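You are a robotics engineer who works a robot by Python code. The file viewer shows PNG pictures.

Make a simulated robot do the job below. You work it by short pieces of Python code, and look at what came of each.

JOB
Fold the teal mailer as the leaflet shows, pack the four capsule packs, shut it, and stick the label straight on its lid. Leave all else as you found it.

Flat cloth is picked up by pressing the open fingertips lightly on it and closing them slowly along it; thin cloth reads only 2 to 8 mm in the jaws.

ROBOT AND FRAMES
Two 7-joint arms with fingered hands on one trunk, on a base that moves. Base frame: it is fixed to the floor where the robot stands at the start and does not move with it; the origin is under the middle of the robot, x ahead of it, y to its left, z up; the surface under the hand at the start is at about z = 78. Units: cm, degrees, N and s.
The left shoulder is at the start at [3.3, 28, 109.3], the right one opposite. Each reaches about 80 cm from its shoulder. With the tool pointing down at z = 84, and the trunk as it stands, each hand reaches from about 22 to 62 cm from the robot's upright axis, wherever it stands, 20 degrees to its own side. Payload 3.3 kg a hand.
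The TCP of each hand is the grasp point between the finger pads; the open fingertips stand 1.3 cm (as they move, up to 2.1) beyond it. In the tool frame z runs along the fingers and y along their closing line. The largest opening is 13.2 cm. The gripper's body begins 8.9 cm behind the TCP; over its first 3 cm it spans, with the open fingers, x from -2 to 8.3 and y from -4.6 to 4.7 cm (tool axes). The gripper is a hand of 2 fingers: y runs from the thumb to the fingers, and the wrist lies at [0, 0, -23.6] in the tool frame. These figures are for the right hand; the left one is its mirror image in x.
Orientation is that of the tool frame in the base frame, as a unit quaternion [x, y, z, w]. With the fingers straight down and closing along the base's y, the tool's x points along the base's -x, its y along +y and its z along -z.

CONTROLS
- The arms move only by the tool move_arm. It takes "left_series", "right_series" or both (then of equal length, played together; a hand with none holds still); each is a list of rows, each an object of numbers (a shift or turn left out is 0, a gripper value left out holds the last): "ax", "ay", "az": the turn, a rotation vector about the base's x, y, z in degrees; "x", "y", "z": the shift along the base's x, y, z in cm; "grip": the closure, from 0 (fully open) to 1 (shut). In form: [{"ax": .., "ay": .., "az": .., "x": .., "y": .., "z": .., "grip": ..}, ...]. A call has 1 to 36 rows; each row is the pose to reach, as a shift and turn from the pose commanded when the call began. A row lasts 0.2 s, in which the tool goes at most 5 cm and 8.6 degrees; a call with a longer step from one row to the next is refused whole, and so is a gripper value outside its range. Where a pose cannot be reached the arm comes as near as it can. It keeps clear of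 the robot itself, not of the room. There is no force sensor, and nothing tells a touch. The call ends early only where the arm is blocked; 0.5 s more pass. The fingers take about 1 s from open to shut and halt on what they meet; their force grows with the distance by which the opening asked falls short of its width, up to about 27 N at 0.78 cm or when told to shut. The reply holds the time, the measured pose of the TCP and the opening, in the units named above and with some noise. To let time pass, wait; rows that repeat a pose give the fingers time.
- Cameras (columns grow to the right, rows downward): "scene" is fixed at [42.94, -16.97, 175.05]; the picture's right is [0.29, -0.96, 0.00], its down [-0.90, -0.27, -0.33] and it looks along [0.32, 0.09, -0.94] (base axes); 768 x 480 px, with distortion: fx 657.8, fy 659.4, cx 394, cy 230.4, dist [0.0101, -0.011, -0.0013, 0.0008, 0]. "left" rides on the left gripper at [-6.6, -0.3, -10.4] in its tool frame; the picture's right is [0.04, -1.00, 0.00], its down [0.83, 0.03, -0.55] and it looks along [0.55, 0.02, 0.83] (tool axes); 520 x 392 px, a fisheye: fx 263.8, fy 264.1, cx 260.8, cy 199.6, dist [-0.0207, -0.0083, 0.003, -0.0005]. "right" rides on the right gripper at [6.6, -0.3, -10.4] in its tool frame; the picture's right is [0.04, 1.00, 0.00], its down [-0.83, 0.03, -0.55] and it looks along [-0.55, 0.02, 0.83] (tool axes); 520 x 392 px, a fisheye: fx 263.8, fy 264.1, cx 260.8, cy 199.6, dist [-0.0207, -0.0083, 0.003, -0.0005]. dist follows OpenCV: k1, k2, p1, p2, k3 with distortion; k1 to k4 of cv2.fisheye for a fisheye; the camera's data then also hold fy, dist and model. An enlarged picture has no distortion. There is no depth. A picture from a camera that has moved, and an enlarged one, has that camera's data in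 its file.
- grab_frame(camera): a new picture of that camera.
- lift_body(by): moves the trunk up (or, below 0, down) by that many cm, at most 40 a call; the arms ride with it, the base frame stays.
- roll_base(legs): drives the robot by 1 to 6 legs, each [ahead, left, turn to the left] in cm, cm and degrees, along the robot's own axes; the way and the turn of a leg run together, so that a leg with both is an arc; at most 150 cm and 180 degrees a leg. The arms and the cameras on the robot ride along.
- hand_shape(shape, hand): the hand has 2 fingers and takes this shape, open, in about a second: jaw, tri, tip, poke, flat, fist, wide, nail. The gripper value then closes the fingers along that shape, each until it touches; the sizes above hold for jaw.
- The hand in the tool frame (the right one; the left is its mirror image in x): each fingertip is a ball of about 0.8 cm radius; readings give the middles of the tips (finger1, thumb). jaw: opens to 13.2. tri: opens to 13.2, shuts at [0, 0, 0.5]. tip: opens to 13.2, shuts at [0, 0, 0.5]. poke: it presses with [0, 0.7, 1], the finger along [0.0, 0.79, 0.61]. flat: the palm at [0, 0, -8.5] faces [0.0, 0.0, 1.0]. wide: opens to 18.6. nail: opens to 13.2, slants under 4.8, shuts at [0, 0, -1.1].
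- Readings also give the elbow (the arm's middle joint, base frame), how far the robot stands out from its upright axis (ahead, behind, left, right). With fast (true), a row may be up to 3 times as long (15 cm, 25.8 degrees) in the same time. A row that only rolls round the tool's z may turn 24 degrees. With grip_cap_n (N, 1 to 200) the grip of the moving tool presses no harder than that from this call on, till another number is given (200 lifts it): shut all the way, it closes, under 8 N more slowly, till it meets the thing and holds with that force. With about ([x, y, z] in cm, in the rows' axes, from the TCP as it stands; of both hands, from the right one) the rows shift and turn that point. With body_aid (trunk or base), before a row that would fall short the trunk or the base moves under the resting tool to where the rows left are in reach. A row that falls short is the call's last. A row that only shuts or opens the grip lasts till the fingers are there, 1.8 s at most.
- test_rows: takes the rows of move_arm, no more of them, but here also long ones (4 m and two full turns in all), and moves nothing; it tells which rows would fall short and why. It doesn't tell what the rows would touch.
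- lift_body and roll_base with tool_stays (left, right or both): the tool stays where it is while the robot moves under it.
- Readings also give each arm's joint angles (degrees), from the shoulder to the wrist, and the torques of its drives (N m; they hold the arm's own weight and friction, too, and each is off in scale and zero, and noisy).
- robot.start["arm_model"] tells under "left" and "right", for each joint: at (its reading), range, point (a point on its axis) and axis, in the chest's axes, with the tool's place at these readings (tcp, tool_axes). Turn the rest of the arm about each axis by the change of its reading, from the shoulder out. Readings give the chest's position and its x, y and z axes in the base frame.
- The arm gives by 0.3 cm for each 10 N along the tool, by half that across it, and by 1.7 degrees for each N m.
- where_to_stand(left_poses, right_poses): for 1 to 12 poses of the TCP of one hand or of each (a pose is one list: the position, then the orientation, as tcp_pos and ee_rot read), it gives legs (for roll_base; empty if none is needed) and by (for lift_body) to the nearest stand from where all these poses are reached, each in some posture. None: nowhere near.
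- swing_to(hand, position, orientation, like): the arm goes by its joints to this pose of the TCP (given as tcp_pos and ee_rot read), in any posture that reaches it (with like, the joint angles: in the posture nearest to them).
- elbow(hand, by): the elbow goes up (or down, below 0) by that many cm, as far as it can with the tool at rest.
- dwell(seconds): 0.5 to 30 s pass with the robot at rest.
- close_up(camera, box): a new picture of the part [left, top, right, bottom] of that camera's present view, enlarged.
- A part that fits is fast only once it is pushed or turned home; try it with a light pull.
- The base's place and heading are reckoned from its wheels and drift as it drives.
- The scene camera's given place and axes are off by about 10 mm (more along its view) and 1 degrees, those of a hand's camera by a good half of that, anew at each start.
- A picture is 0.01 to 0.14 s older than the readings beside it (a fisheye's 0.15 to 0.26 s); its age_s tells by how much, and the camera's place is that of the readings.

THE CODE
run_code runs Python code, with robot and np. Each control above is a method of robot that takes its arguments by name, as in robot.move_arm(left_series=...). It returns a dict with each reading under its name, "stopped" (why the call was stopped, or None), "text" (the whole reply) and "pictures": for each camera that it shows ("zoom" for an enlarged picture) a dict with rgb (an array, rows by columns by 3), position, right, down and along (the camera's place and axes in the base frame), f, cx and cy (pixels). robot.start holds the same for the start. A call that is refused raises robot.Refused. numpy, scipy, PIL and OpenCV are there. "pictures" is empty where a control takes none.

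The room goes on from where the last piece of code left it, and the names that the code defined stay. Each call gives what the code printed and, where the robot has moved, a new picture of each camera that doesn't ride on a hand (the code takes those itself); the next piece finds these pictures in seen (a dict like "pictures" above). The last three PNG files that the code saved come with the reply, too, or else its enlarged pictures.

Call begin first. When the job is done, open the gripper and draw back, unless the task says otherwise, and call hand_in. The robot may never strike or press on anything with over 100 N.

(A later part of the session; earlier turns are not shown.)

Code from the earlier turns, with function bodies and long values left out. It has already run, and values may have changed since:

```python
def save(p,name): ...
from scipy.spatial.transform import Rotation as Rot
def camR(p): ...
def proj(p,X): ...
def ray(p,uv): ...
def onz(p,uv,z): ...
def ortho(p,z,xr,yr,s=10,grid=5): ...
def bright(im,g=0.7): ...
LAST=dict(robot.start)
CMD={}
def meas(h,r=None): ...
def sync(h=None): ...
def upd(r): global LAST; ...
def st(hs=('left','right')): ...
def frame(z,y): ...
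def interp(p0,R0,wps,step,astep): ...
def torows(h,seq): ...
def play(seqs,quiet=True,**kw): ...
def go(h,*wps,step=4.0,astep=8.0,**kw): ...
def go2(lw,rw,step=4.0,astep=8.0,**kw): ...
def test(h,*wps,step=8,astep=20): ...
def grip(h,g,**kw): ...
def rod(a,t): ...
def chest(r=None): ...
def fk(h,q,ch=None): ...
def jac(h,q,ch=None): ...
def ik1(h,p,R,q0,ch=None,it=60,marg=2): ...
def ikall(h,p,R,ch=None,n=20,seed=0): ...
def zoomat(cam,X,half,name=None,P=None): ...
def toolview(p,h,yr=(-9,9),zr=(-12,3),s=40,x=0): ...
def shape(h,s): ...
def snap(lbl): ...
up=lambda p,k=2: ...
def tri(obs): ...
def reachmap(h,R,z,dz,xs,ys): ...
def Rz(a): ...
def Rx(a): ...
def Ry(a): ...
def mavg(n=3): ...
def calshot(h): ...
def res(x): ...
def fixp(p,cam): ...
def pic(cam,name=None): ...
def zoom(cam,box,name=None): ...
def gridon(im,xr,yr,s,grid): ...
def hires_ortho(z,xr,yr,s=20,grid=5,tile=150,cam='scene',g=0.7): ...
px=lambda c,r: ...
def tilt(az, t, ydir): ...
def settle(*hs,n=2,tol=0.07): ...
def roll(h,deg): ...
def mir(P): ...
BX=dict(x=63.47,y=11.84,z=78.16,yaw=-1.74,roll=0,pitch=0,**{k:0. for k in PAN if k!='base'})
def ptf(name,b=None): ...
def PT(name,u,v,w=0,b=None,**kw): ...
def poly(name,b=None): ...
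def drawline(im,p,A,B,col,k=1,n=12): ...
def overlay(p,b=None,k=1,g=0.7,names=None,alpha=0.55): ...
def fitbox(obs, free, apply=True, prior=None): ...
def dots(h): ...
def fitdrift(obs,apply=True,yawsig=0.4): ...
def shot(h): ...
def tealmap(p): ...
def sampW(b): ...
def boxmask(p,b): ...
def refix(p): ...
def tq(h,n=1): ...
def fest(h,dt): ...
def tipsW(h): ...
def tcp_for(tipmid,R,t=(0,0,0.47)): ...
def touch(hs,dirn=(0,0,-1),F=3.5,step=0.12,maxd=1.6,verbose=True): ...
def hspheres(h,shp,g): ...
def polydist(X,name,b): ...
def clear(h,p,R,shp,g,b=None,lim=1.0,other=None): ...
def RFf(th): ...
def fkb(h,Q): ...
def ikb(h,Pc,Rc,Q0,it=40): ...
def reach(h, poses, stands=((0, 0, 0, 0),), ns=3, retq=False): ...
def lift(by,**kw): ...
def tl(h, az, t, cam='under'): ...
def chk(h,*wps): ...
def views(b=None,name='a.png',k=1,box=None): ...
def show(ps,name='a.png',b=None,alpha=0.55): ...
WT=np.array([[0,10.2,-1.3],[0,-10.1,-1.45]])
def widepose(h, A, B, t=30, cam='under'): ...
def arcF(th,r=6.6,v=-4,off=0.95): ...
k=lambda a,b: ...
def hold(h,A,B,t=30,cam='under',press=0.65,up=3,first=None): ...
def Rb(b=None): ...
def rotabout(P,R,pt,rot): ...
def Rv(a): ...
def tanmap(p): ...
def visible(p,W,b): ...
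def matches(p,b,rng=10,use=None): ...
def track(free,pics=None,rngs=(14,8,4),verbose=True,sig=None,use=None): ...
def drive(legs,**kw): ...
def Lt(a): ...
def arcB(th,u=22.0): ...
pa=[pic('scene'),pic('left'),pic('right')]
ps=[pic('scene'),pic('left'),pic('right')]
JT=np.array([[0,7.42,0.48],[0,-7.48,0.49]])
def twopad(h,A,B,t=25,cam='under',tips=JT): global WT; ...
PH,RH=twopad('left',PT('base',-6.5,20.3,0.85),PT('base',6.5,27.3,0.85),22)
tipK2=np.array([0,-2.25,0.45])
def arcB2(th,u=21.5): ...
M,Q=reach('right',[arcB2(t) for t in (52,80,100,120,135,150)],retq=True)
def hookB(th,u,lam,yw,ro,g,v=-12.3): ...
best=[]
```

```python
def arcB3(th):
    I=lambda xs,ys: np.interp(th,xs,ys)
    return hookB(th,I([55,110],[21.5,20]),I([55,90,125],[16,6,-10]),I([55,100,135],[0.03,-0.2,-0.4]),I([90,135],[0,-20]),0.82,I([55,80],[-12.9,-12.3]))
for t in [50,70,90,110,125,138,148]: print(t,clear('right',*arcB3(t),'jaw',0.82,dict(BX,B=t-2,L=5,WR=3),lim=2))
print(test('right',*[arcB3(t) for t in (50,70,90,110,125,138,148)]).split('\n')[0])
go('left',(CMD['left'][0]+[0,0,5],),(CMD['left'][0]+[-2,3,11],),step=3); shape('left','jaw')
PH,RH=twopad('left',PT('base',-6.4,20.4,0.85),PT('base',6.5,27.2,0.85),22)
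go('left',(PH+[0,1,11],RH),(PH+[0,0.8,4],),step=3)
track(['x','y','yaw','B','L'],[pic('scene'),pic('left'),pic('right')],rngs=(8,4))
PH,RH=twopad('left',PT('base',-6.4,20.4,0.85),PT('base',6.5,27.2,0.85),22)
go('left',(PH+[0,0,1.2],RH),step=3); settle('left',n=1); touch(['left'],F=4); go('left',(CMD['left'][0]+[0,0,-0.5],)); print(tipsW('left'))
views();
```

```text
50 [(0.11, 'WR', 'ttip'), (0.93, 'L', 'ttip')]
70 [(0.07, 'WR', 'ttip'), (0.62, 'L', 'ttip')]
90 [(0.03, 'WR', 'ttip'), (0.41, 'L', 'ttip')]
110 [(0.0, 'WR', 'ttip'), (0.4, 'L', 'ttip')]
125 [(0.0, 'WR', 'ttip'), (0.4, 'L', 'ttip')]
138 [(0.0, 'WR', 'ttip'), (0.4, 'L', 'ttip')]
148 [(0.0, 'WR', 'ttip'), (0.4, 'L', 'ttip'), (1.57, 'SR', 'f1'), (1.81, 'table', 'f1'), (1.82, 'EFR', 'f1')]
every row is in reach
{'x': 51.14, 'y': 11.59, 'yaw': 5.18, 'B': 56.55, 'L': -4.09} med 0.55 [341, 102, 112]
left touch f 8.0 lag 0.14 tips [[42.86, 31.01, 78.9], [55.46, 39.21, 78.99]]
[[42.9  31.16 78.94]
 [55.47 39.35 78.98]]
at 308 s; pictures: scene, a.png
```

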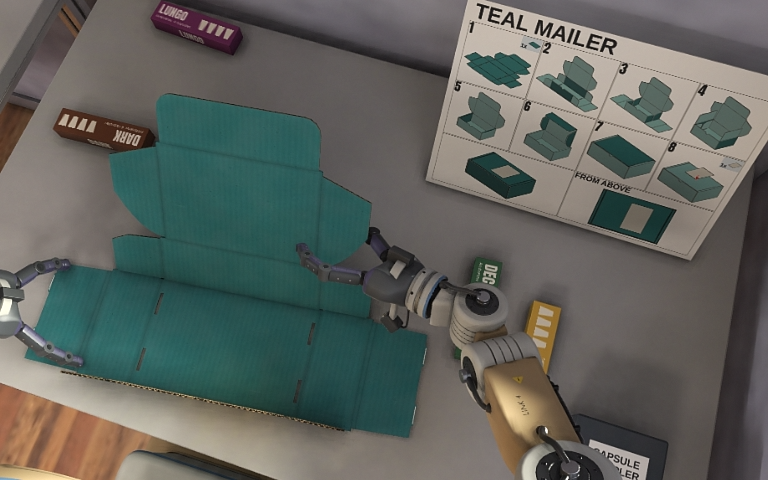

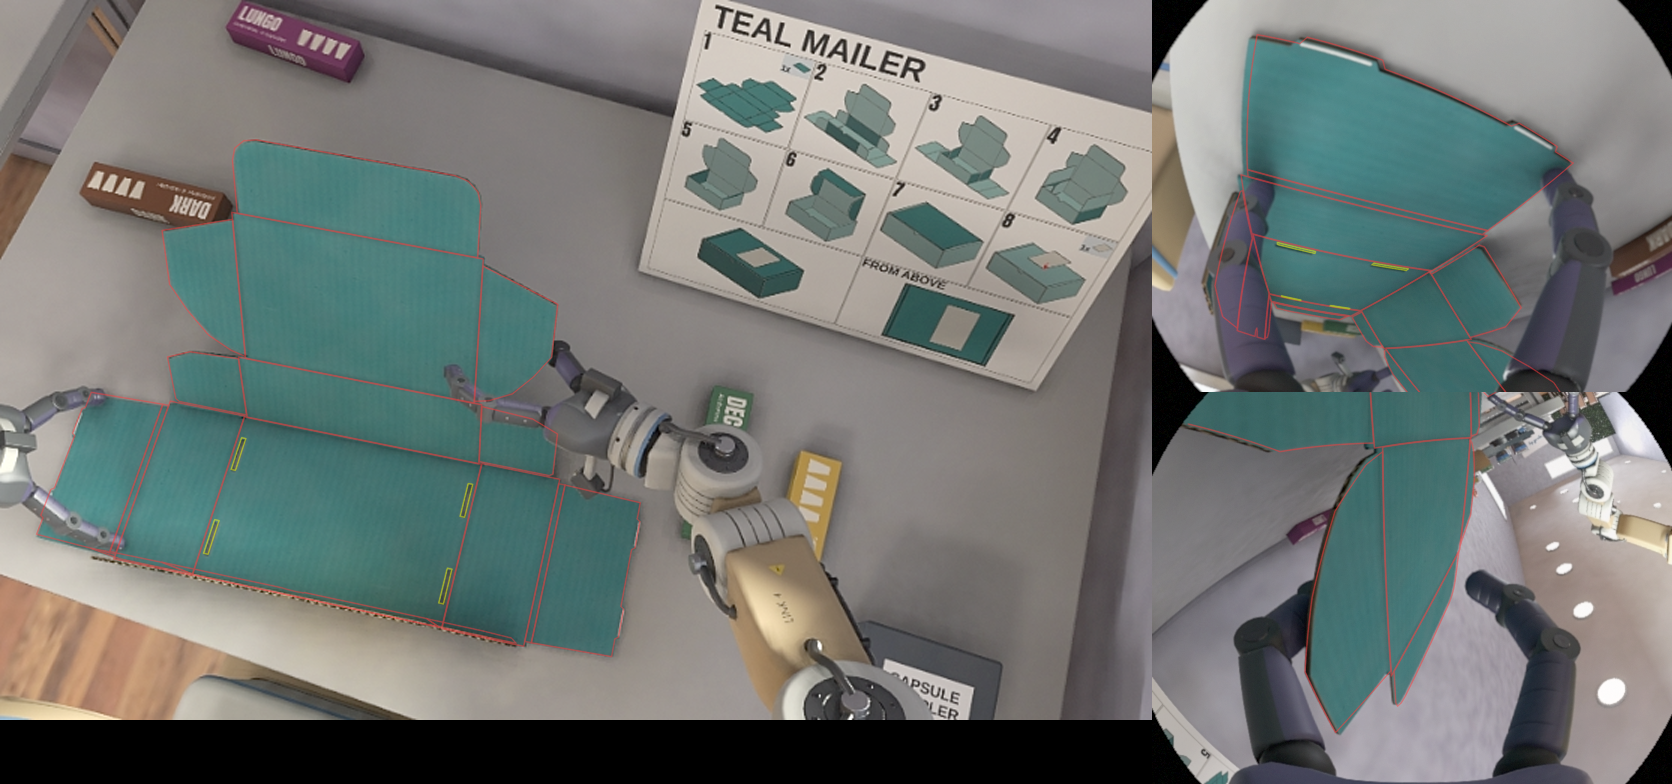

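```python
P,R=arcB3(50); go('right',(P,R,0.82),grip_cap_n=10)
go('right',*[arcB3(t) for t in range(56,121,8)],step=3,astep=8.5)
pa=[pic('scene'),pic('left'),pic('right')]
BX.update(B=117,L=5,WR=5); track(['x','y','yaw','B','L','WR'],pa); show(pa); st()
```

```text
{'x': 51.07, 'y': 11.49, 'yaw': 5.31, 'B': 117.15, 'L': 5.42, 'WR': 4.69} med 0.53 [332, 88, 263]
left p [49.05 35.36 79.42] err [ 0.14 -0.08  0.6 ] rerr [-0.35  0.26 -0.16] z [ 0.2  -0.32 -0.93] y [-0.84 -0.54  0.01] open 13.1 q [76.4, 55.6, -123.0, 121.5, -28.0, -27.0, -10.4]
right p [53.33 -1.25 88.13] err [-0.23  0.09  0.21] rerr [ 0.25 -0.03 -0.3 ] z [-0.04  0.95 -0.32] y [-0.73 -0.25 -0.64] open 2.32 q [70.9, 47.7, -126.5, 89.7, 11.9, 41.0, -80.3]
at 312 s; pictures: scene, a.png
```

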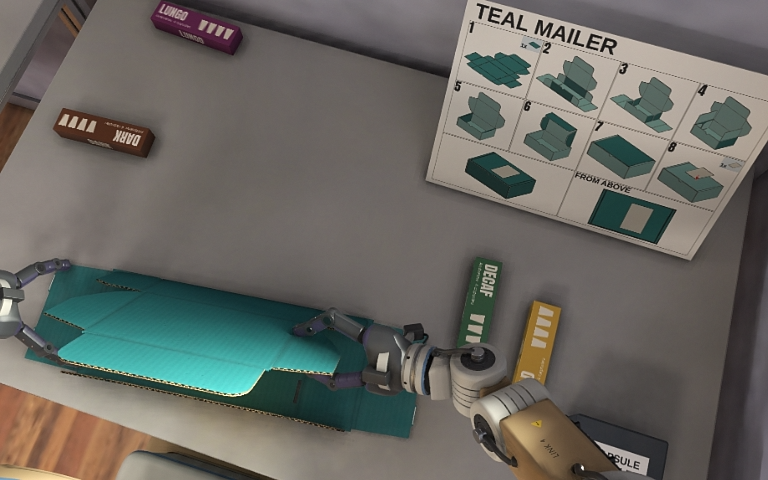

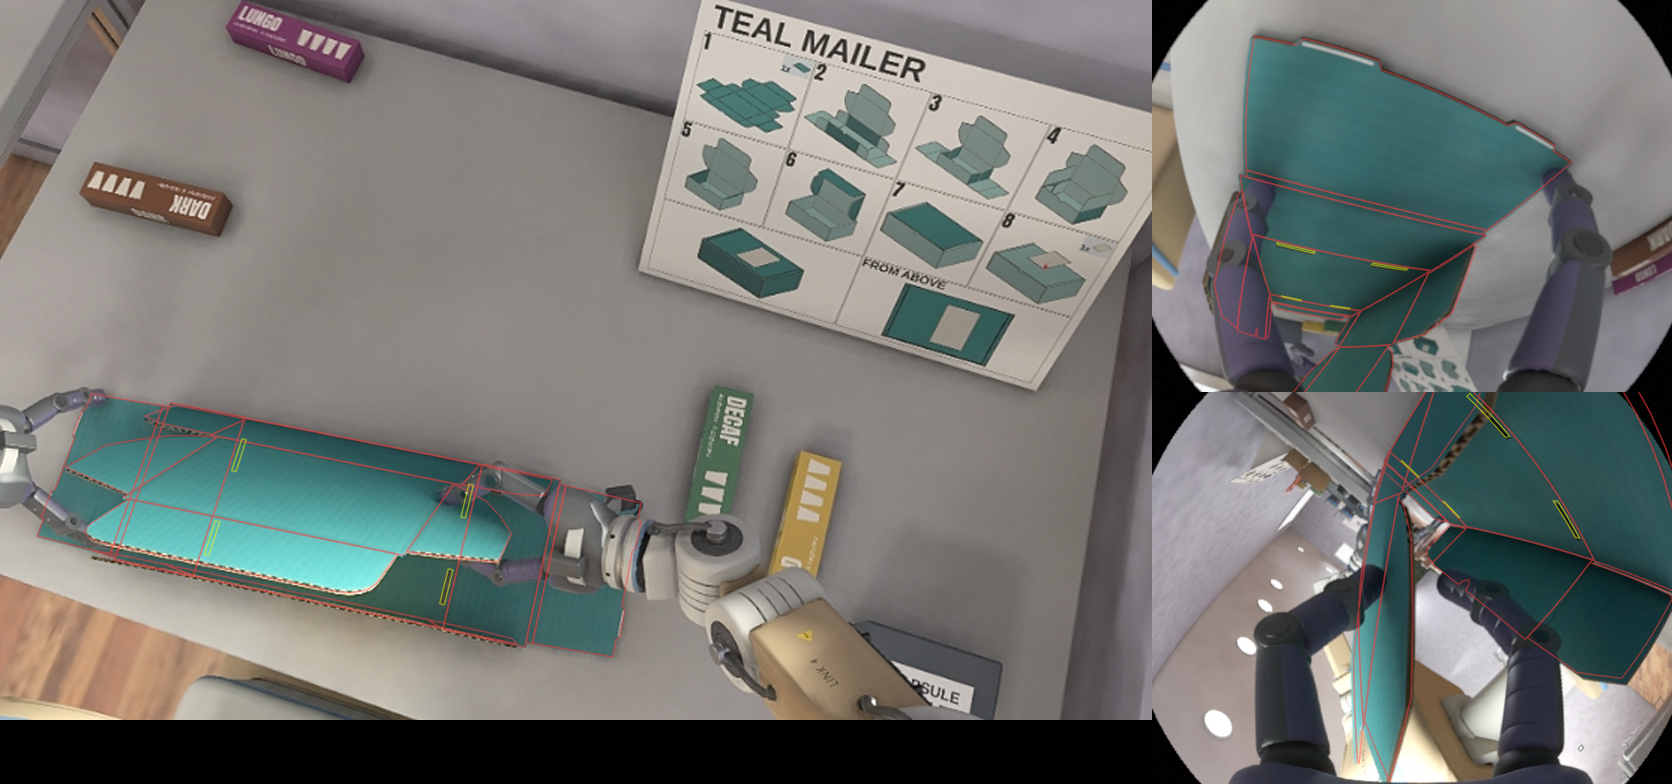

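```python
go('right',*[arcB3(t) for t in (126,132,138,143,147)],step=3,astep=8.5)
pa=[pic('scene'),pic('left'),pic('right')]
go('right',*[arcB3(t) for t in range(138,77,-8)],step=3,astep=8.5)
BX.update(B=143,L=7,WR=5); track(['x','y','yaw','B','L','WR'],pa); show(pa)
ps=[pic('scene'),pic('left'),pic('right')]
BX.update(B=88,L=0,WR=0); track(['B','L','WR','F'],ps); show(ps,'b.png')
```

```text
{'x': 50.94, 'y': 11.45, 'yaw': 5.2, 'B': 137.81, 'L': 16.6, 'WR': 5.86} med 0.42 [191, 130, 219]
{'B': 90.46, 'L': 1.97, 'WR': 3.23, 'F': 87.4} med 0.42 [323, 90, 213]
at 318 s; pictures: scene, a.png, b.png
```

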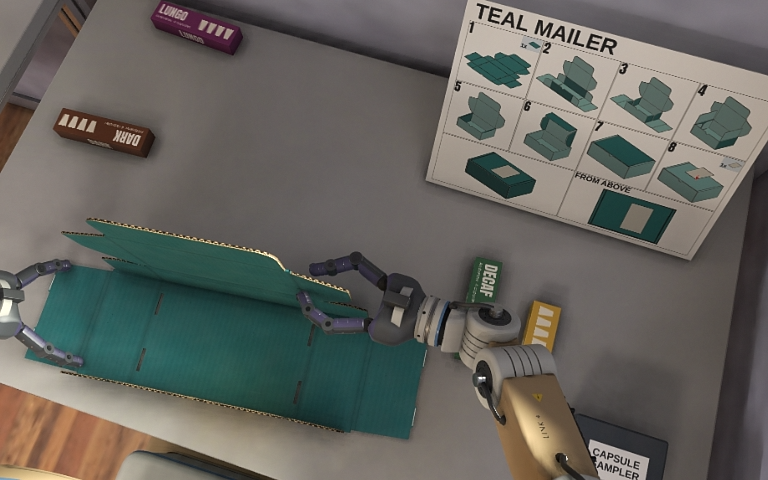

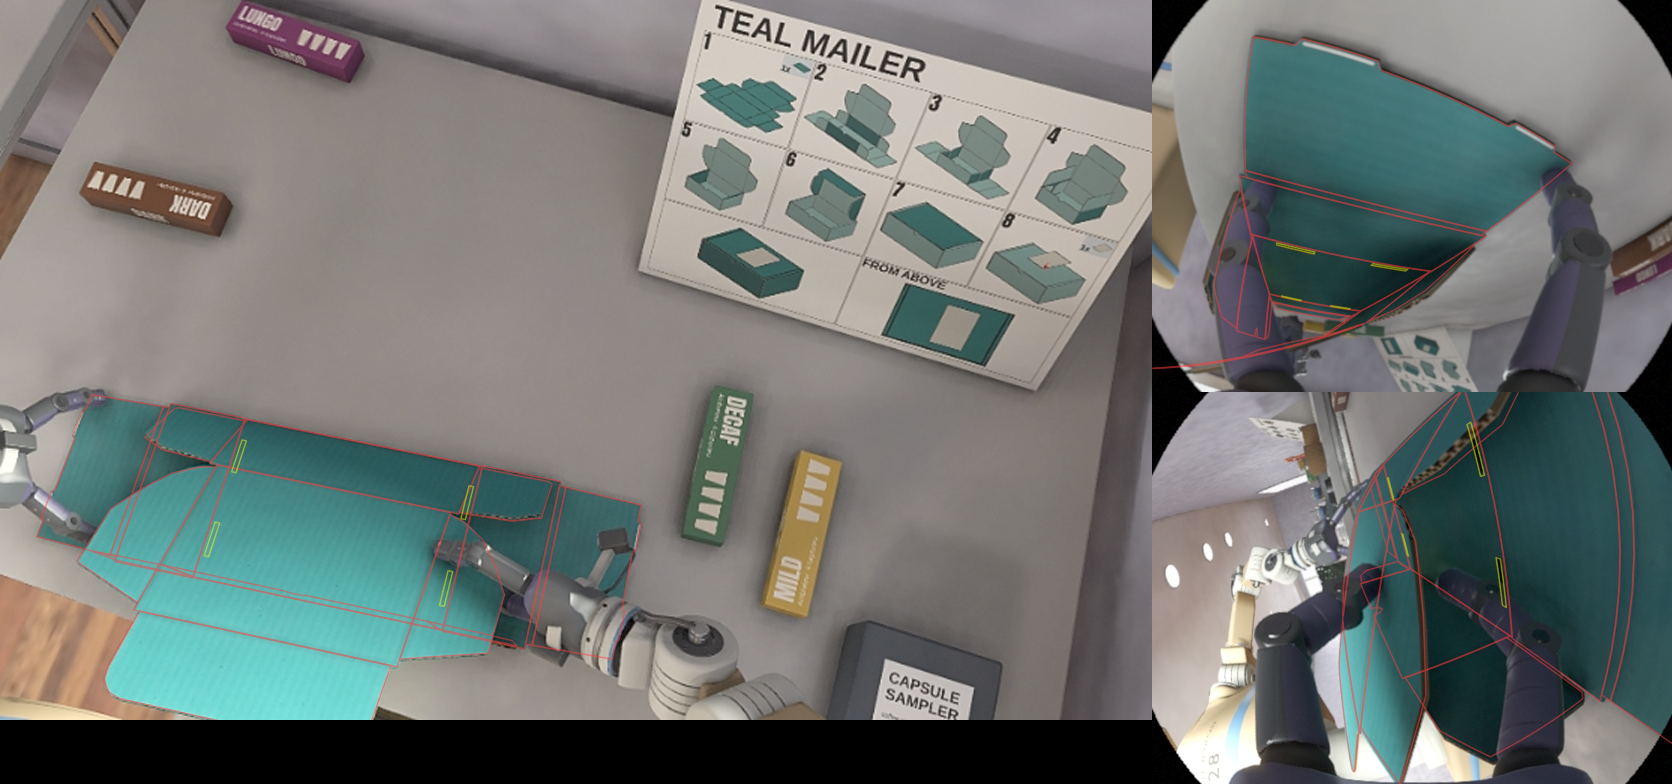

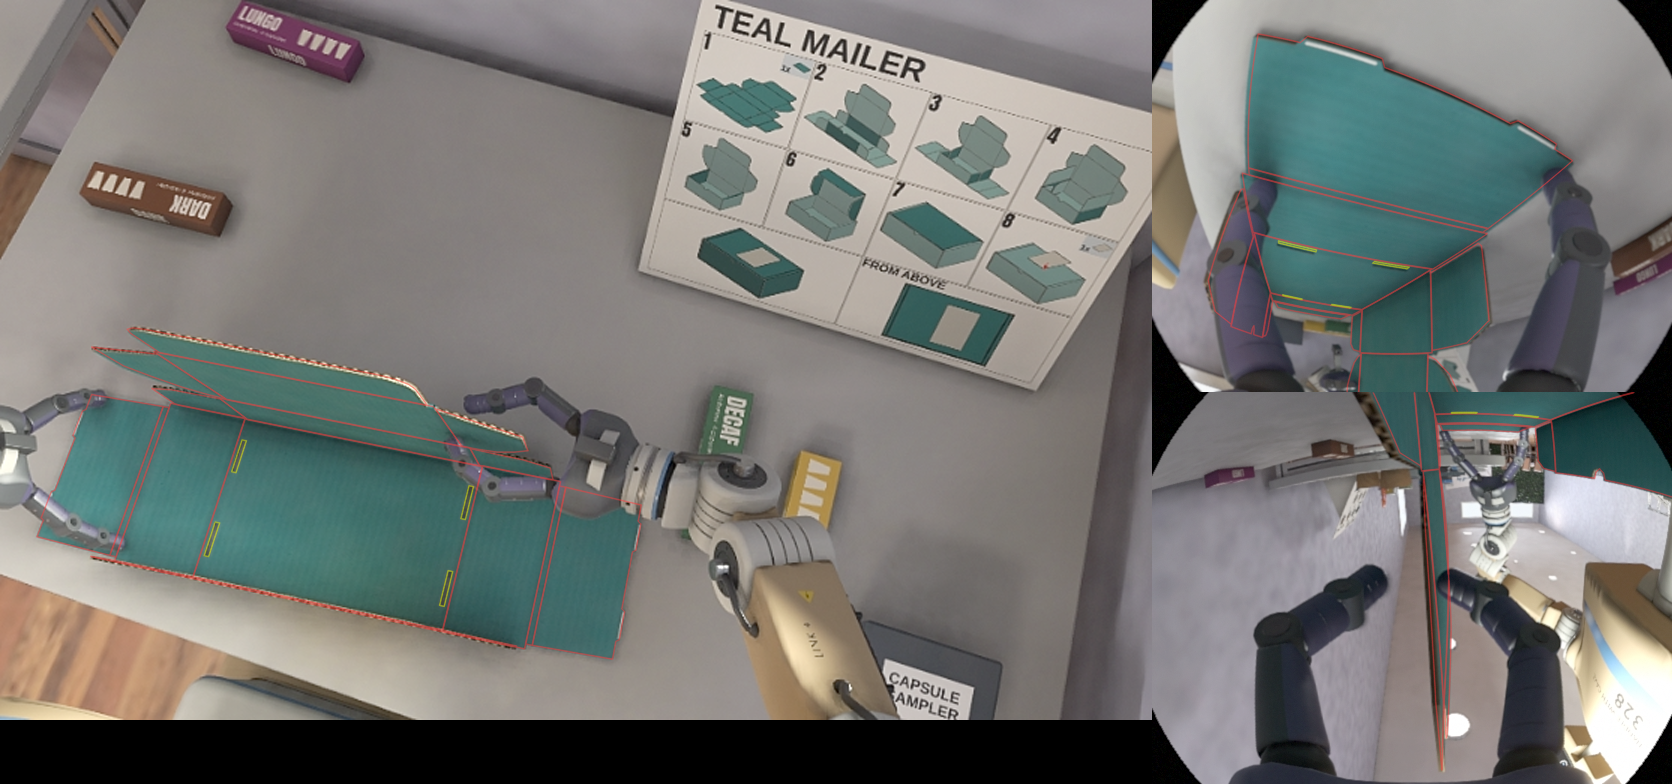

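```python
grip('right',0.55); P,R=CMD['right']
go('right',(P+R.apply([0,0,-8])+[-1,0,1],),step=3)
upd(robot.dwell(seconds=3))
ps=[zoom('scene',[0,190,464,480]),pic('left'),pic('right')]
track(['x','y','yaw','B','L','T','WR','WL','F','EFL','EFR','EBL','EBR'],ps,rngs=(10,5,3)); show(ps)
```

```text
{'x': 51.06, 'y': 11.48, 'yaw': 5.17, 'B': 91.63, 'L': 0.68, 'T': 0.25, 'WR': 3.63, 'WL': 1.43, 'F': 87.08, 'EFL': -0.92, 'EFR': -1.17, 'EBL': -0.66, 'EBR': -1.13} med 0.31 [330, 96, 238]
at 323 s; pictures: scene, a.png
```

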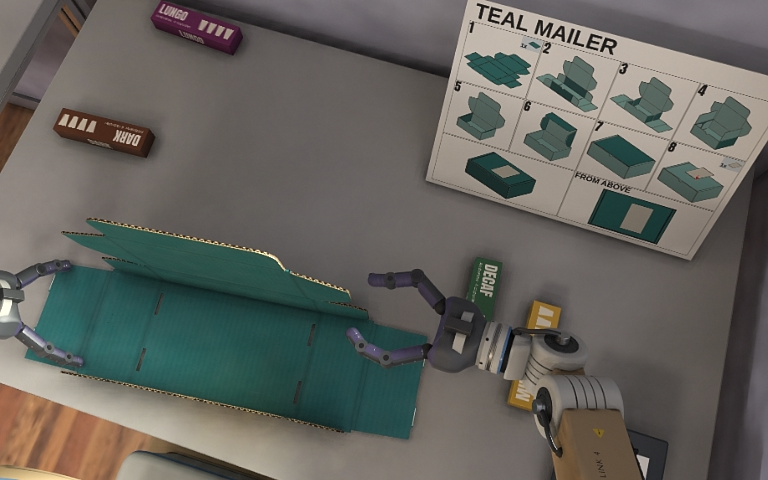

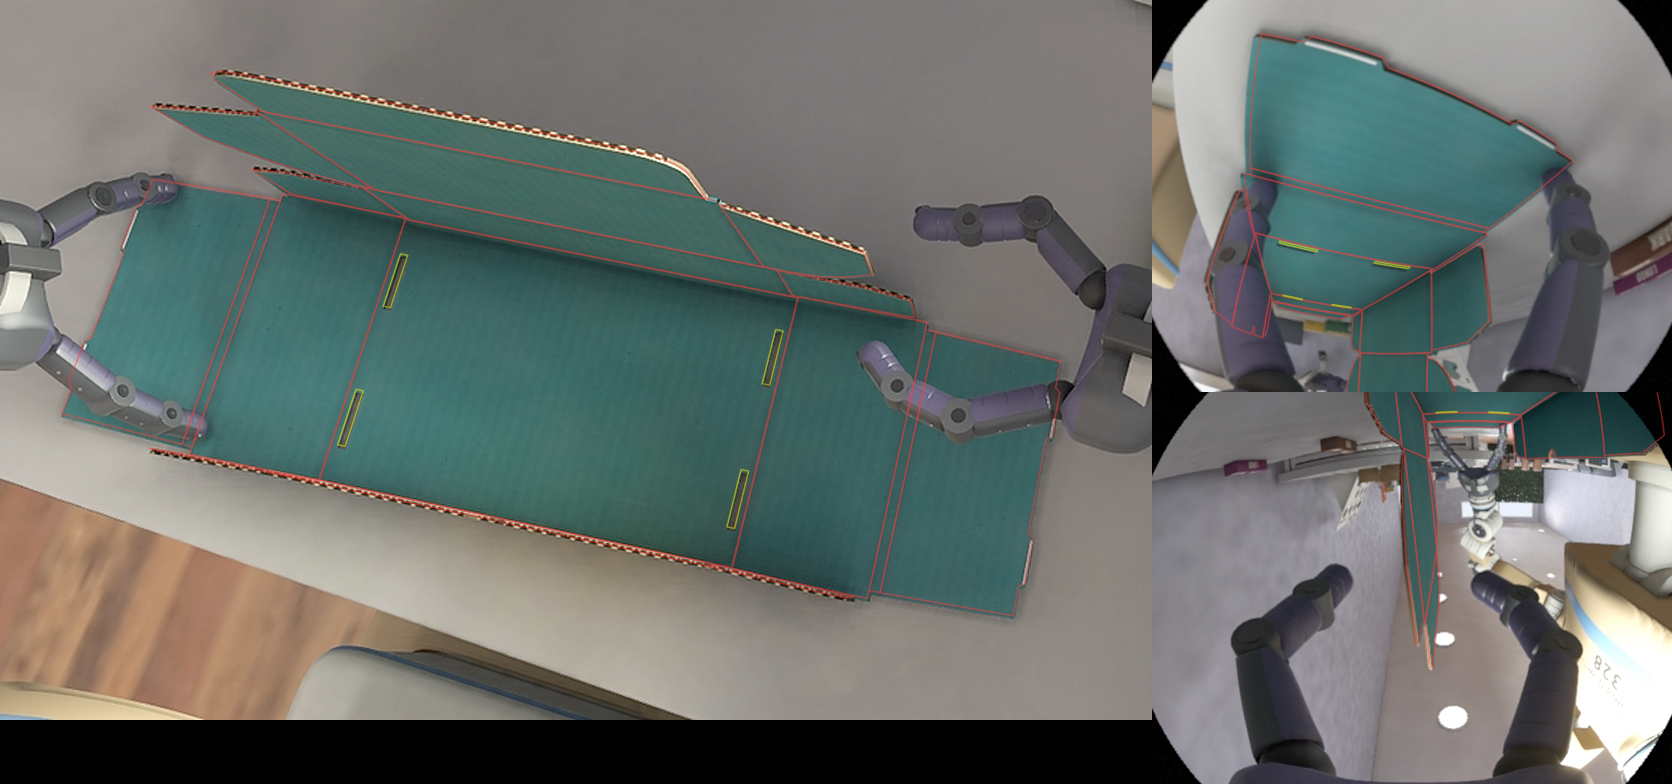

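```python
SG={'right':-1,'left':1}; SD_={'right':'R','left':'L'}
def sidepose(h,t,yaw=0,cam='near'):
    # tool points inward (toward the box's middle), t degrees from straight down, closing in the upright plane; yaw>0 turns it to point more ahead
    s=-SG[h]; z=np.array([0,s*np.sin(np.radians(t)),-np.cos(np.radians(t))]); R=frame(z,[0,s,0.5])
    camx=R.apply([1 if h=='right' else -1,0,0])[0]
    if (camx<0)!=(cam=='near'): R=R*Rz(180)
    return Rb()*Rz(-s*yaw)*R
def earpose(h,which,phi,r=6.2,ht=4.6,t=48,off=1.0):
    n='E'+which+SD_[h]; su=-1 if which=='F' else 1
    yaw=(1 if which=='F' else -1)*np.interp(phi,[0,60,140],[10,10,-8]); R=sidepose(h,t,yaw); b=dict(BX,**{n:phi})
    C=PT(n,su*(7.95+ht),SG[h]*(12.05+r),0,b=b); nrm=ptf(n,b)[0][:,2]
    S,N=hspheres(h,'jaw',1); tips=R.apply(S[[i for i,x in enumerate(N) if 'tip' in x],:3]); tp=tips[(tips@nrm).argmax()]
    return C-off*nrm-tp,R
for w in 'BF':
    for phi in [-12,0,30,60,90,120,142]:
        P,R=earpose('right',w,phi); print(w,phi,P,clear('right',P,R,'jaw',1,dict(BX,**{'E'+w+'R':max(phi,0),'EBR':90 if w=='F' else max(phi,0)}),lim=1.5))
    print(reach('right',[earpose('right',w,p) for p in [-12,30,90,142]]))
```

```text
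B -12 [62.69 -5.35 83.66] [(1.16, 'EBR', 'f3')]
B 0 [61.69 -6.64 82.66] [(-0.0, 'EBR', 'f2')]
B 30 [58.43 -6.6  82.56] [(-0.05, 'EBR', 'f2')]
B 60 [55.62 -4.94 82.49] [(-0.09, 'EBR', 'f2')]
B 90 [53.94 -2.11 82.45] [(-0.12, 'EBR', 'f2')]
B 120 [53.89  1.14 82.46] [(-0.14, 'EBR', 'f2')]
B 142 [54.91  3.29 82.5 ] [(-0.15, 'EBR', 'f2')]
[[32.68 34.67 38.4  41.85]]
F -12 [42.2  -8.06 82.51] [(1.1, 'EFR', 'f2')]
F 0 [43.49 -8.29 82.57] [(-0.17, 'EFR', 'f2')]
F 30 [46.68 -7.67 82.74] [(-0.18, 'EFR', 'f2')]
F 60 [49.13 -5.54 82.87] [(-0.17, 'EFR', 'f2')]
F 90 [50.27 -2.46 82.94] [(-0.12, 'EFR', 'f2')]
F 120 [49.74  0.73 82.92] [(-0.06, 'EFR', 'f2')]
F 142 [48.36  2.66 82.86] [(-0.02, 'EFR', 'f2')]
[[25.18 31.59 37.12 37.81]]
at 323 s; pictures: none, as the robot has not moved
```

```python
OBST={'DECAF':(66.0,-22.2,2.5,14.7,3.9,4),'MILD':(61.7,-31.6,0,14.7,3.9,4),'DARK':(77,41.5,92,14.7,3.9,4),'LUNGO':(99,34.5,86,14.7,3.9,4),'holder':(49.3,-45.3,0,13.5,13.5,6)}
STATE={'left':['jaw',0],'right':['jaw',0.55]}
def obst(h,p,R,shp,g,lim=1.0,skip=()):
    S,N=hspheres(h,shp,g); S=np.vstack([S,[0,0,-24,4.6]]); N=N+['wrist']; X=R.apply(S[:,:3])+p; out=[]
    for n,(x,y,a,l,w,ht) in OBST.items():
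        if n in skip: continue
        L=Rz(-a).apply(X-[x,y,78+ht/2]); d=np.linalg.norm(np.maximum(np.abs(L)-[l/2,w/2,ht/2],0),axis=1)-S[:,3]; i=d.argmin()
        if d[i]<lim: out.append((round(float(d[i]),2),n,N[i]))
    return out
def pathclear(h,wps,shp,g,b=None,lim=0.6,other=None,skip=(),start=None):
    best={}
    for k,(p,R,_) in enumerate(interp(*(start or CMD[h]),wps,1.0,5)):
        for d,n,part in clear(h,p,R,shp,g,b,lim,other)+obst(h,p,R,shp,g,lim+0.5,skip):
            if n not in skip and (n not in best or d<best[n][0]): best[n]=(d,part,k)
    return best
def safe(h,*wps,shp='jaw',g=None,lim=0.3,skip=(),oth=None,**kw):
    g=np.clip(1-LAST[h+'_opening']/13.2,0,1) if g is None else g
    h2='left' if h=='right' else 'right'; o=(*meas(h2),LAST[h2+'_shape'],np.clip(1-LAST[h2+'_opening']/13.2,0,1))
    c=pathclear(h,wps,LAST[h+'_shape'],g,lim=lim,skip=skip,other=o)
    if c: print('too close',c); raise RuntimeError('path not clear')
    chk(h,*wps); return go(h,*wps,**kw)
P,R=earpose('right','B',-12); out=Rb().apply([0,-1,0])
safe('right',(CMD['right'][0]+4*out+[0,0,2],)); grip('right',1,grip_cap_n=8)
safe('right',(P+5*out+[0,0,5],R),(P+1*out,),(P,),step=3)
go('right',*[earpose('right','B',a) for a in list(range(-4,136,8))+[140]],step=3)
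pa=[zoom('scene',[180,240,468,420]),pic('left'),pic('right')]
go('right',*[earpose('right','B',a) for a in range(130,65,-10)],step=3)
BX.update(EBR=136); track(['x','y','yaw','B','EBR'],pa); show(pa)
ps=[zoom('scene',[180,240,468,420]),pic('left'),pic('right')]
BX.update(EBR=88); track(['B','EBR'],ps); show(ps,'b.png')
```

```text
{'x': 50.18, 'y': 13.74, 'yaw': 5.99, 'B': 120.27, 'EBR': 144.15} med 0.6 [2, 45, 41]
{'B': 117.58, 'EBR': 44.74} med 0.88 [0, 45, 48]
at 336 s; pictures: scene, a.png, b.png
```

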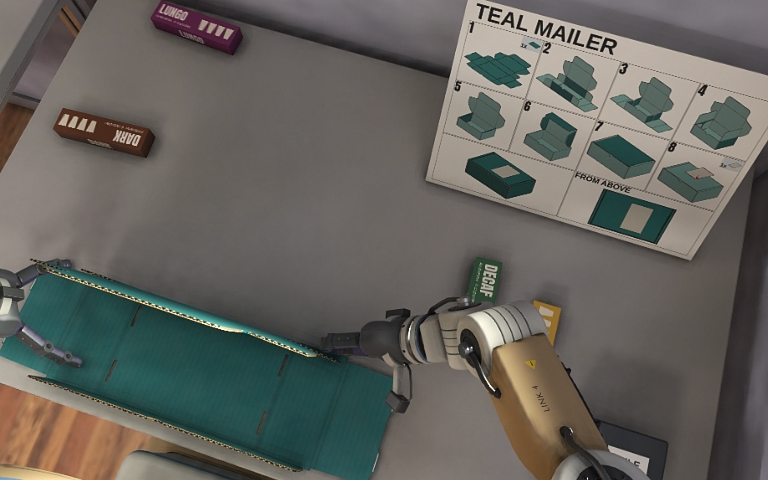

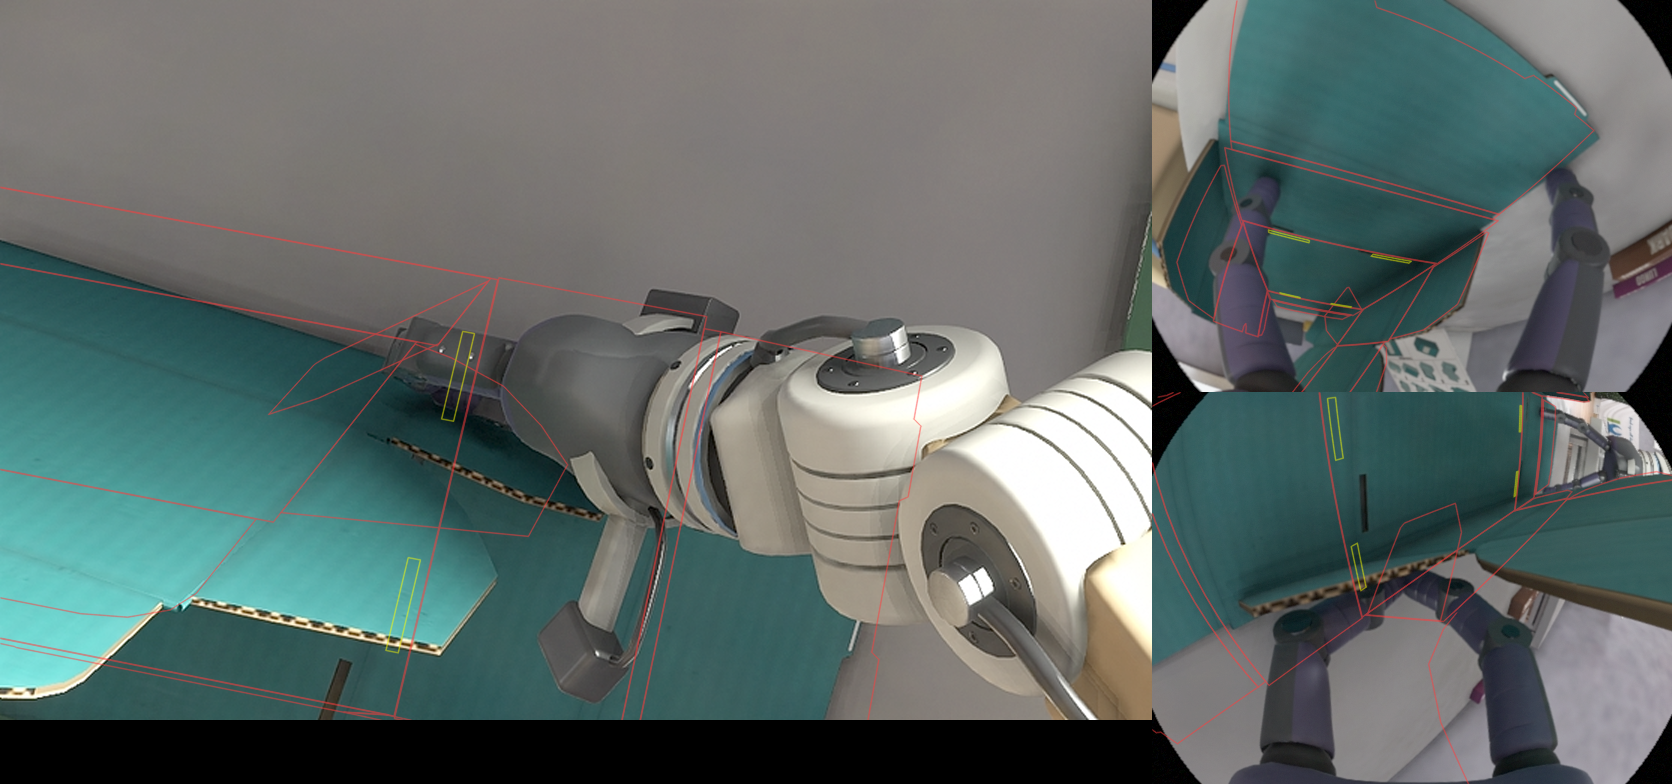

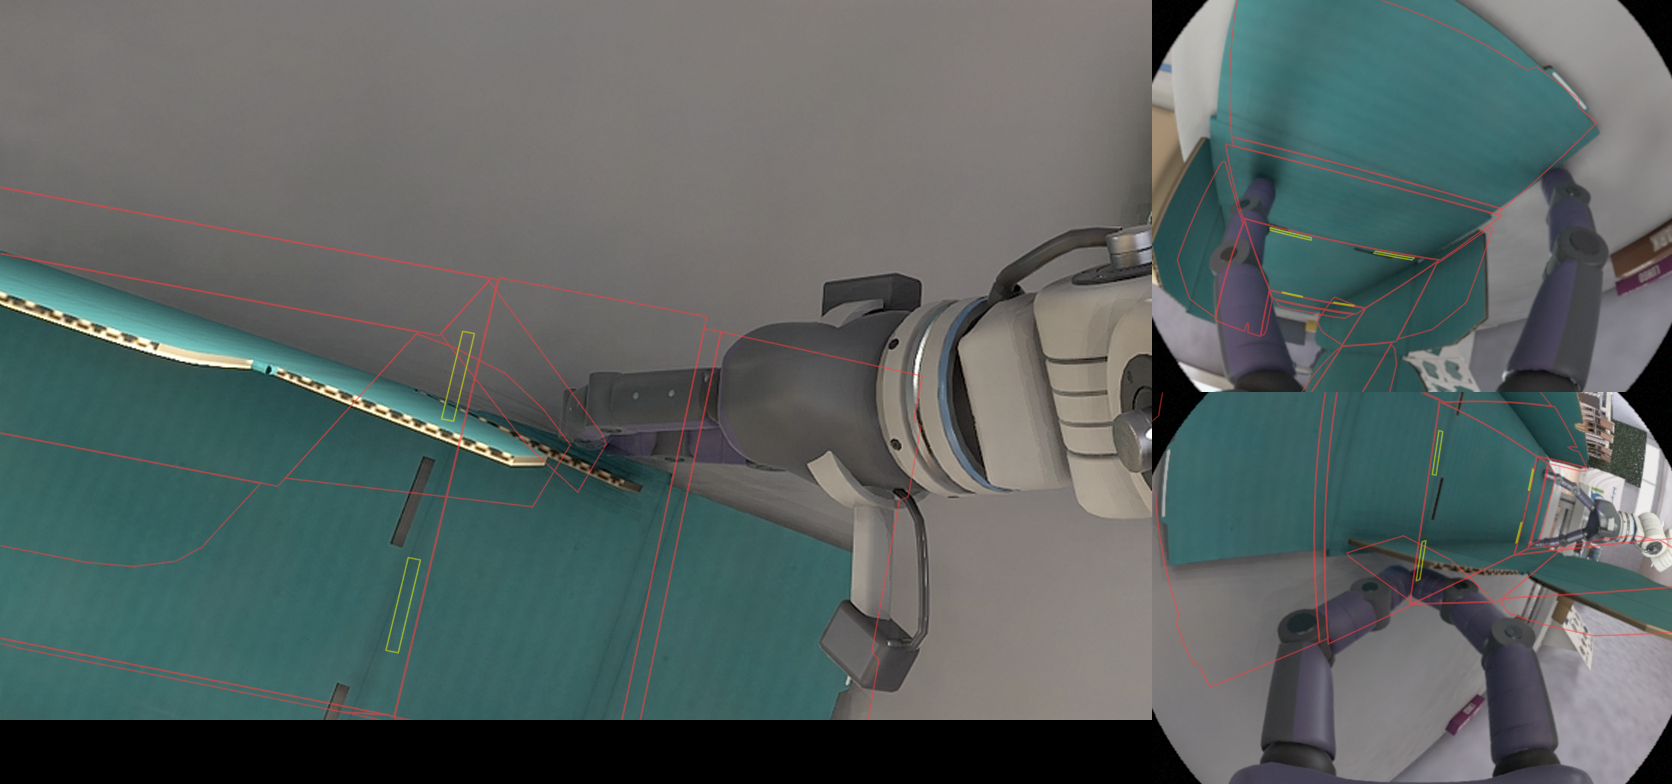

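```python
go2([(CMD['left'][0]+[0,1,7],)],[(CMD['right'][0]+[2,-3,1],),(CMD['right'][0]+[1,-9,5],)],step=2)
s_=zoom('scene',[0,200,448,480]); save(s_,'a.png')
print(onz(s_,[[0,0]],78))
```

```text
[62.33 54.42 78.  ]
at 338 s; pictures: scene, a.png
```

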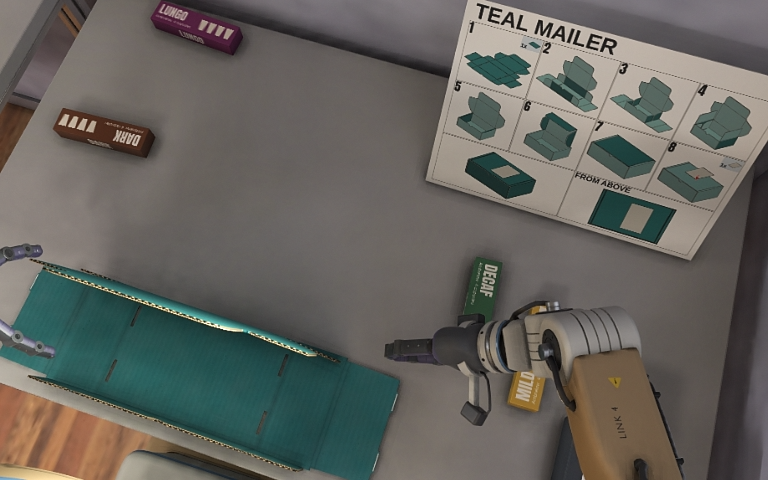

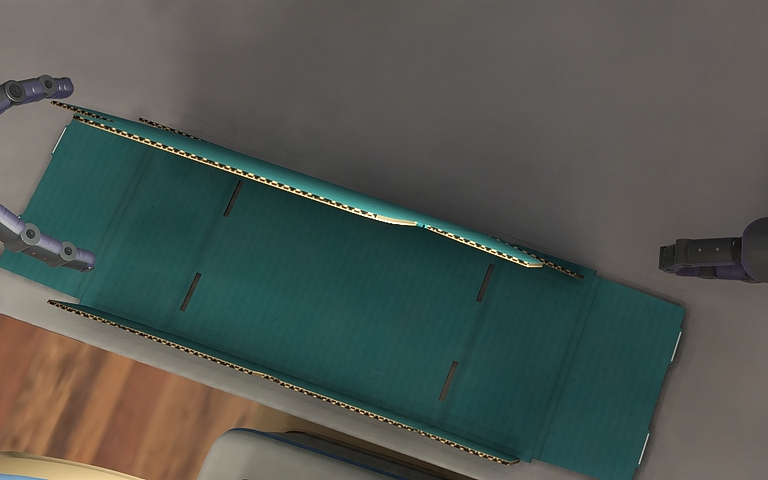

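```python
def byslots(p,LB,LF,RB,RF):
    obs=[(p,uv,'base',u,v) for uv,u,v in [(LB,4.18,11.69),(LF,-4.18,11.69),(RB,4.18,-11.69),(RF,-4.18,-11.69)] if uv is not None]
    fitbox(obs,['x','y','yaw'])
byslots(s_,(233,199),(191,291),(485,283),(449,381))
BX.update(B=97,L=2,EBR=5,F=87)
ps=track(['x','y','yaw','B','L','T','WR','WL','F','EFL','EFR','EBL','EBR'],[s_,pic('left'),pic('right')],rngs=(14,8,4)); show(ps)
```

```text
{'x': 46.9, 'y': 14.37, 'yaw': -1.36} res [0.05 0.06 0.03 0.05]
{'x': 47.0, 'y': 14.45, 'yaw': -1.54, 'B': 96.49, 'L': 3.0, 'T': 0.37, 'WR': 4.87, 'WL': 1.23, 'F': 87.4, 'EFL': -1.2, 'EFR': -0.25, 'EBL': 0.1, 'EBR': 8.21} med 0.37 [384, 96, 169]
at 338 s; pictures: a.png
```

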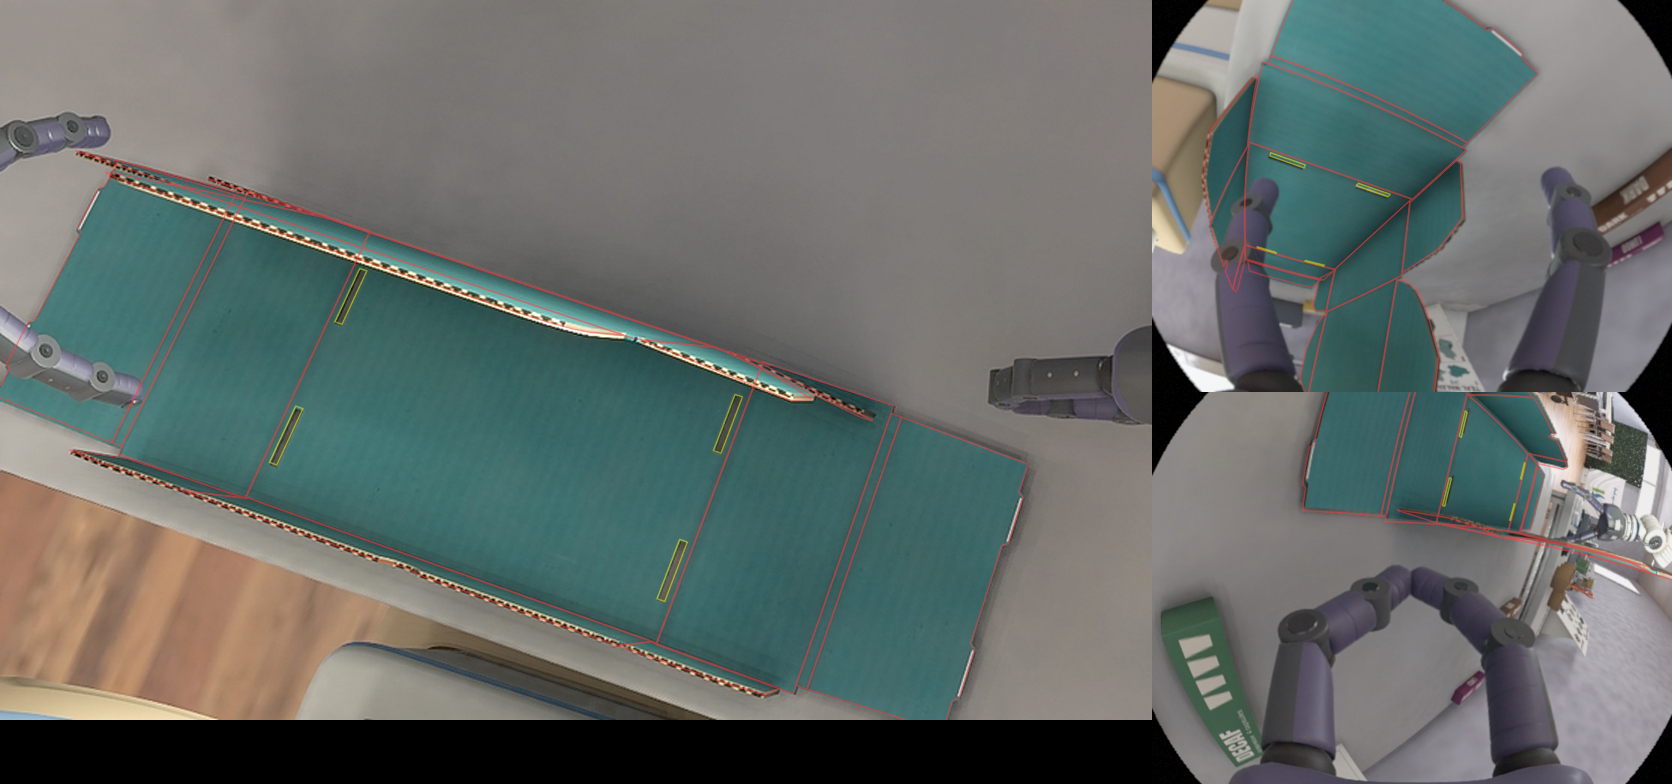

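```python
FTIP=np.array([0,3.1,1.62])
def earpose(h,which,phi,r=6.3,ht=1.7,t=30,off=0.95,endlean=-6):
    n='E'+which+SD_[h]; su=-1 if which=='F' else 1
    R=Rv(su*np.interp(phi,[20,90,140],[14,0,endlean]))*sidepose(h,t); b=dict(BX,**{n:phi,which:90})
    return tcp_for(PT(n,su*(7.95+ht),SG[h]*(12.05+r),-off,b=b),R,FTIP),R
def proppose(h,which,g=0.3,v=3.0,t=30,cam='near'):
    # h presses the floor with its lower finger; its upper finger props the wall at 90 deg
    su=-1 if which=='F' else 1; R=sidepose(h,t,16 if which=='B' else -3,cam)
    S,N=hspheres(h,'jaw',g); tips=R.apply(S[[i for i,x in enumerate(N) if 'tip' in x],:3]); lo,hi=tips[tips[:,2].argsort()]
    A=PT('base',su*6.95,-SG[h]*v); P=A-hi; P[2]=78.3+0.95-lo[2]
    return P,R
for w in 'BF':
    PH,RH=proppose('left',w); bb=dict(BX,B=90,L=3)
    print(w,'prop',PH,clear('left',PH,RH,'jaw',0.3,bb,lim=1.2))
    for phi in [-14,0,30,60,90,120,142]:
        P,R=earpose('right',w,phi); print(w,phi,P,clear('right',P,R,'flat',0,dict(bb,**{'E'+w+'R':max(phi,0),'EBR':90 if w=='F' else max(phi,0)}),lim=1.0,other=(PH,RH,'jaw',0.3)))
stands=[(dx,dy,0,0) for dx in (0,-4,-8,-12) for dy in (0,3)]
M=reach('right',[earpose('right',w,p) for w in 'BF' for p in [-12,60,142]],stands); M2=reach('left',[proppose('left',w) for w in 'BF'],stands)
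for s_,a,b in zip(stands,M,M2): print(s_,a.round(),b.round())
```

```text
B prop [52.63 16.08 82.38] [(0.03, 'L', 'f2'), (0.05, 'B', 'ftip'), (0.16, 'base', 'ttip'), (0.4, 'table', 'ttip'), (0.9, 'WL', 'wrist')]
B -14 [56.79 -7.25 79.7 ] [(0.99, 'table', 'ftip')]
B 0 [55.28 -7.63 79.7 ] [(0.0, 'EBR', 'ftip'), (0.96, 'SR', 'ftip'), (0.99, 'table', 'ftip')]
B 30 [52.01 -7.17 79.7 ] [(0.0, 'EBR', 'ftip'), (0.75, 'SR', 'ftip'), (0.99, 'table', 'ftip')]
B 60 [49.41 -5.13 79.69] [(-0.0, 'EBR', 'ftip'), (0.75, 'SR', 'ftip'), (0.99, 'table', 'ftip')]
B 90 [48.19 -2.06 79.69] [(0.0, 'EBR', 'ftip'), (0.75, 'SR', 'ftip'), (0.88, 'base', 'ftip'), (0.99, 'table', 'ftip')]
B 120 [48.66  1.21 79.69] [(-0.0, 'EBR', 'ftip'), (0.75, 'base', 'ftip'), (0.99, 'table', 'ftip')]
B 142 [50.03  3.23 79.69] [(-0.0, 'EBR', 'ftip'), (0.75, 'base', 'ftip'), (0.99, 'table', 'ftip')]
F prop [40.37 16.59 82.38] [(0.16, 'base', 'ttip'), (0.35, 'F', 'ftip'), (0.4, 'table', 'ttip')]
F -14 [36.07 -6.69 79.7 ] [(1.0, 'table', 'ftip')]
F 0 [37.55 -7.15 79.7 ] [(-0.08, 'EFR', 'ftip'), (0.95, 'SR', 'ftip'), (0.99, 'table', 'ftip')]
F 30 [40.83 -6.87 79.7 ] [(-0.06, 'EFR', 'ftip'), (0.75, 'SR', 'ftip'), (0.99, 'table', 'ftip')]
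F 60 [43.52 -4.98 79.69] [(-0.04, 'EFR', 'ftip'), (0.75, 'SR', 'ftip'), (0.99, 'table', 'ftip')]
F 90 [44.91 -2.   79.69] [(0.0, 'EFR', 'ftip'), (0.75, 'SR', 'ftip'), (0.89, 'base', 'ftip'), (0.99, 'table', 'ftip')]
F 120 [44.62  1.29 79.69] [(0.04, 'EFR', 'ftip'), (0.75, 'base', 'ftip'), (0.99, 'table', 'ftip')]
F 142 [43.36  3.38 79.69] [(0.06, 'EFR', 'ftip'), (0.75, 'base', 'ftip'), (0.99, 'table', 'ftip')]
(0, 0, 0, 0) [35. 33. 34. 10. 20. 30.] [37. 21.]
(0, 3, 0, 0) [33. 32. 33. 11. 21. 28.] [40. 24.]
(-4, 0, 0, 0) [33. 35. 36. 13. 27. 35.] [41. 28.]
(-4, 3, 0, 0) [31. 34. 35. 14. 27. 34.] [42. 31.]
(-8, 0, 0, 0) [24. 36. 38. 18. 32. 37.] [43. 36.]
(-8, 3, 0, 0) [20. 35. 37. 19. 31. 36.] [39. 38.]
(-12, 0, 0, 0) [-1. 36. 39. 24. 34. 39.] [40. 38.]
(-12, 3, 0, 0) [-1. 35. 38. 25. 33. 38.] [35. 39.]
at 338 s; pictures: none, as the robot has not moved
```

```python
def lowtip(h,R,g=0.3):
    S,N=hspheres(h,'jaw',g); tips=S[[i for i,x in enumerate(N) if 'tip' in x],:3]; return tips[R.apply(tips)[:,2].argmin()]
PH,RH=proppose('left','B'); lt=lowtip('left',RH); A=PH+RH.apply(lt); print(A)
RH0=Rv(-12)*RH; PH0=A-RH0.apply(lt)
print(clear('left',PH0,RH0,'jaw',0.3,lim=1.5))
grip('left',0.3)
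safe('left',(CMD['left'][0]+[0,0,8],),(PH0+[-2,4,12],RH0),(PH0+[-1,0,4],),(PH0+[0,0,0.9],),step=3,lim=0.1)
touch(['left'],F=4); dz=CMD['left'][0]-PH0+[0,0,-0.5]
go('left',(PH0+dz,)); go('left',(PH+dz,RH),astep=4)
shape('right','flat')
BX.update(B=90); ps=track(['x','y','yaw','B','L','EBR'],[zoom('scene',[0,200,448,480]),pic('left'),pic('right')],rngs=(14,8,4)); show(ps); st(); print(tipsW('left'),LAST['right_fingertips'])
```

```text
[51.5  20.44 79.25]
[(0.16, 'base', 'ttip'), (0.4, 'table', 'ttip'), (0.43, 'B', 'ftip'), (0.5, 'L', 'f3')]
left touch f 9.4 lag 0.11 tips [[52.67, 11.37, 85.08], [51.39, 20.38, 79.51]]
{'x': 46.97, 'y': 14.44, 'yaw': -1.4, 'B': 88.66, 'L': 1.54, 'EBR': 6.56} med 0.46 [197, 35, 261]
left p [52.93 16.   82.26] err [ 0.3  -0.08  0.44] rerr [1.49 0.15 0.07] z [ 0.12 -0.46 -0.88] y [ 0.22 -0.85  0.48] open 9.33 q [77.6, 23.6, -112.8, 107.9, -35.9, -21.1, 86.1]
right p [ 55.73 -13.17  87.59] err [-0.17 -0.07  0.12] rerr [-0.11 -0.21 -0.06] z [-0.16  0.72 -0.67] y [-0.15  0.65  0.74] open 0.0 q [74.0, 53.1, -98.3, 80.6, -53.1, 39.6, 18.2]
[[54.19 11.19 84.38]
 [51.79 20.31 79.26]] [[0.01, 2.92, 1.59], [-0.02, 2.09, 0.34]]
at 351 s; pictures: scene, a.png
```

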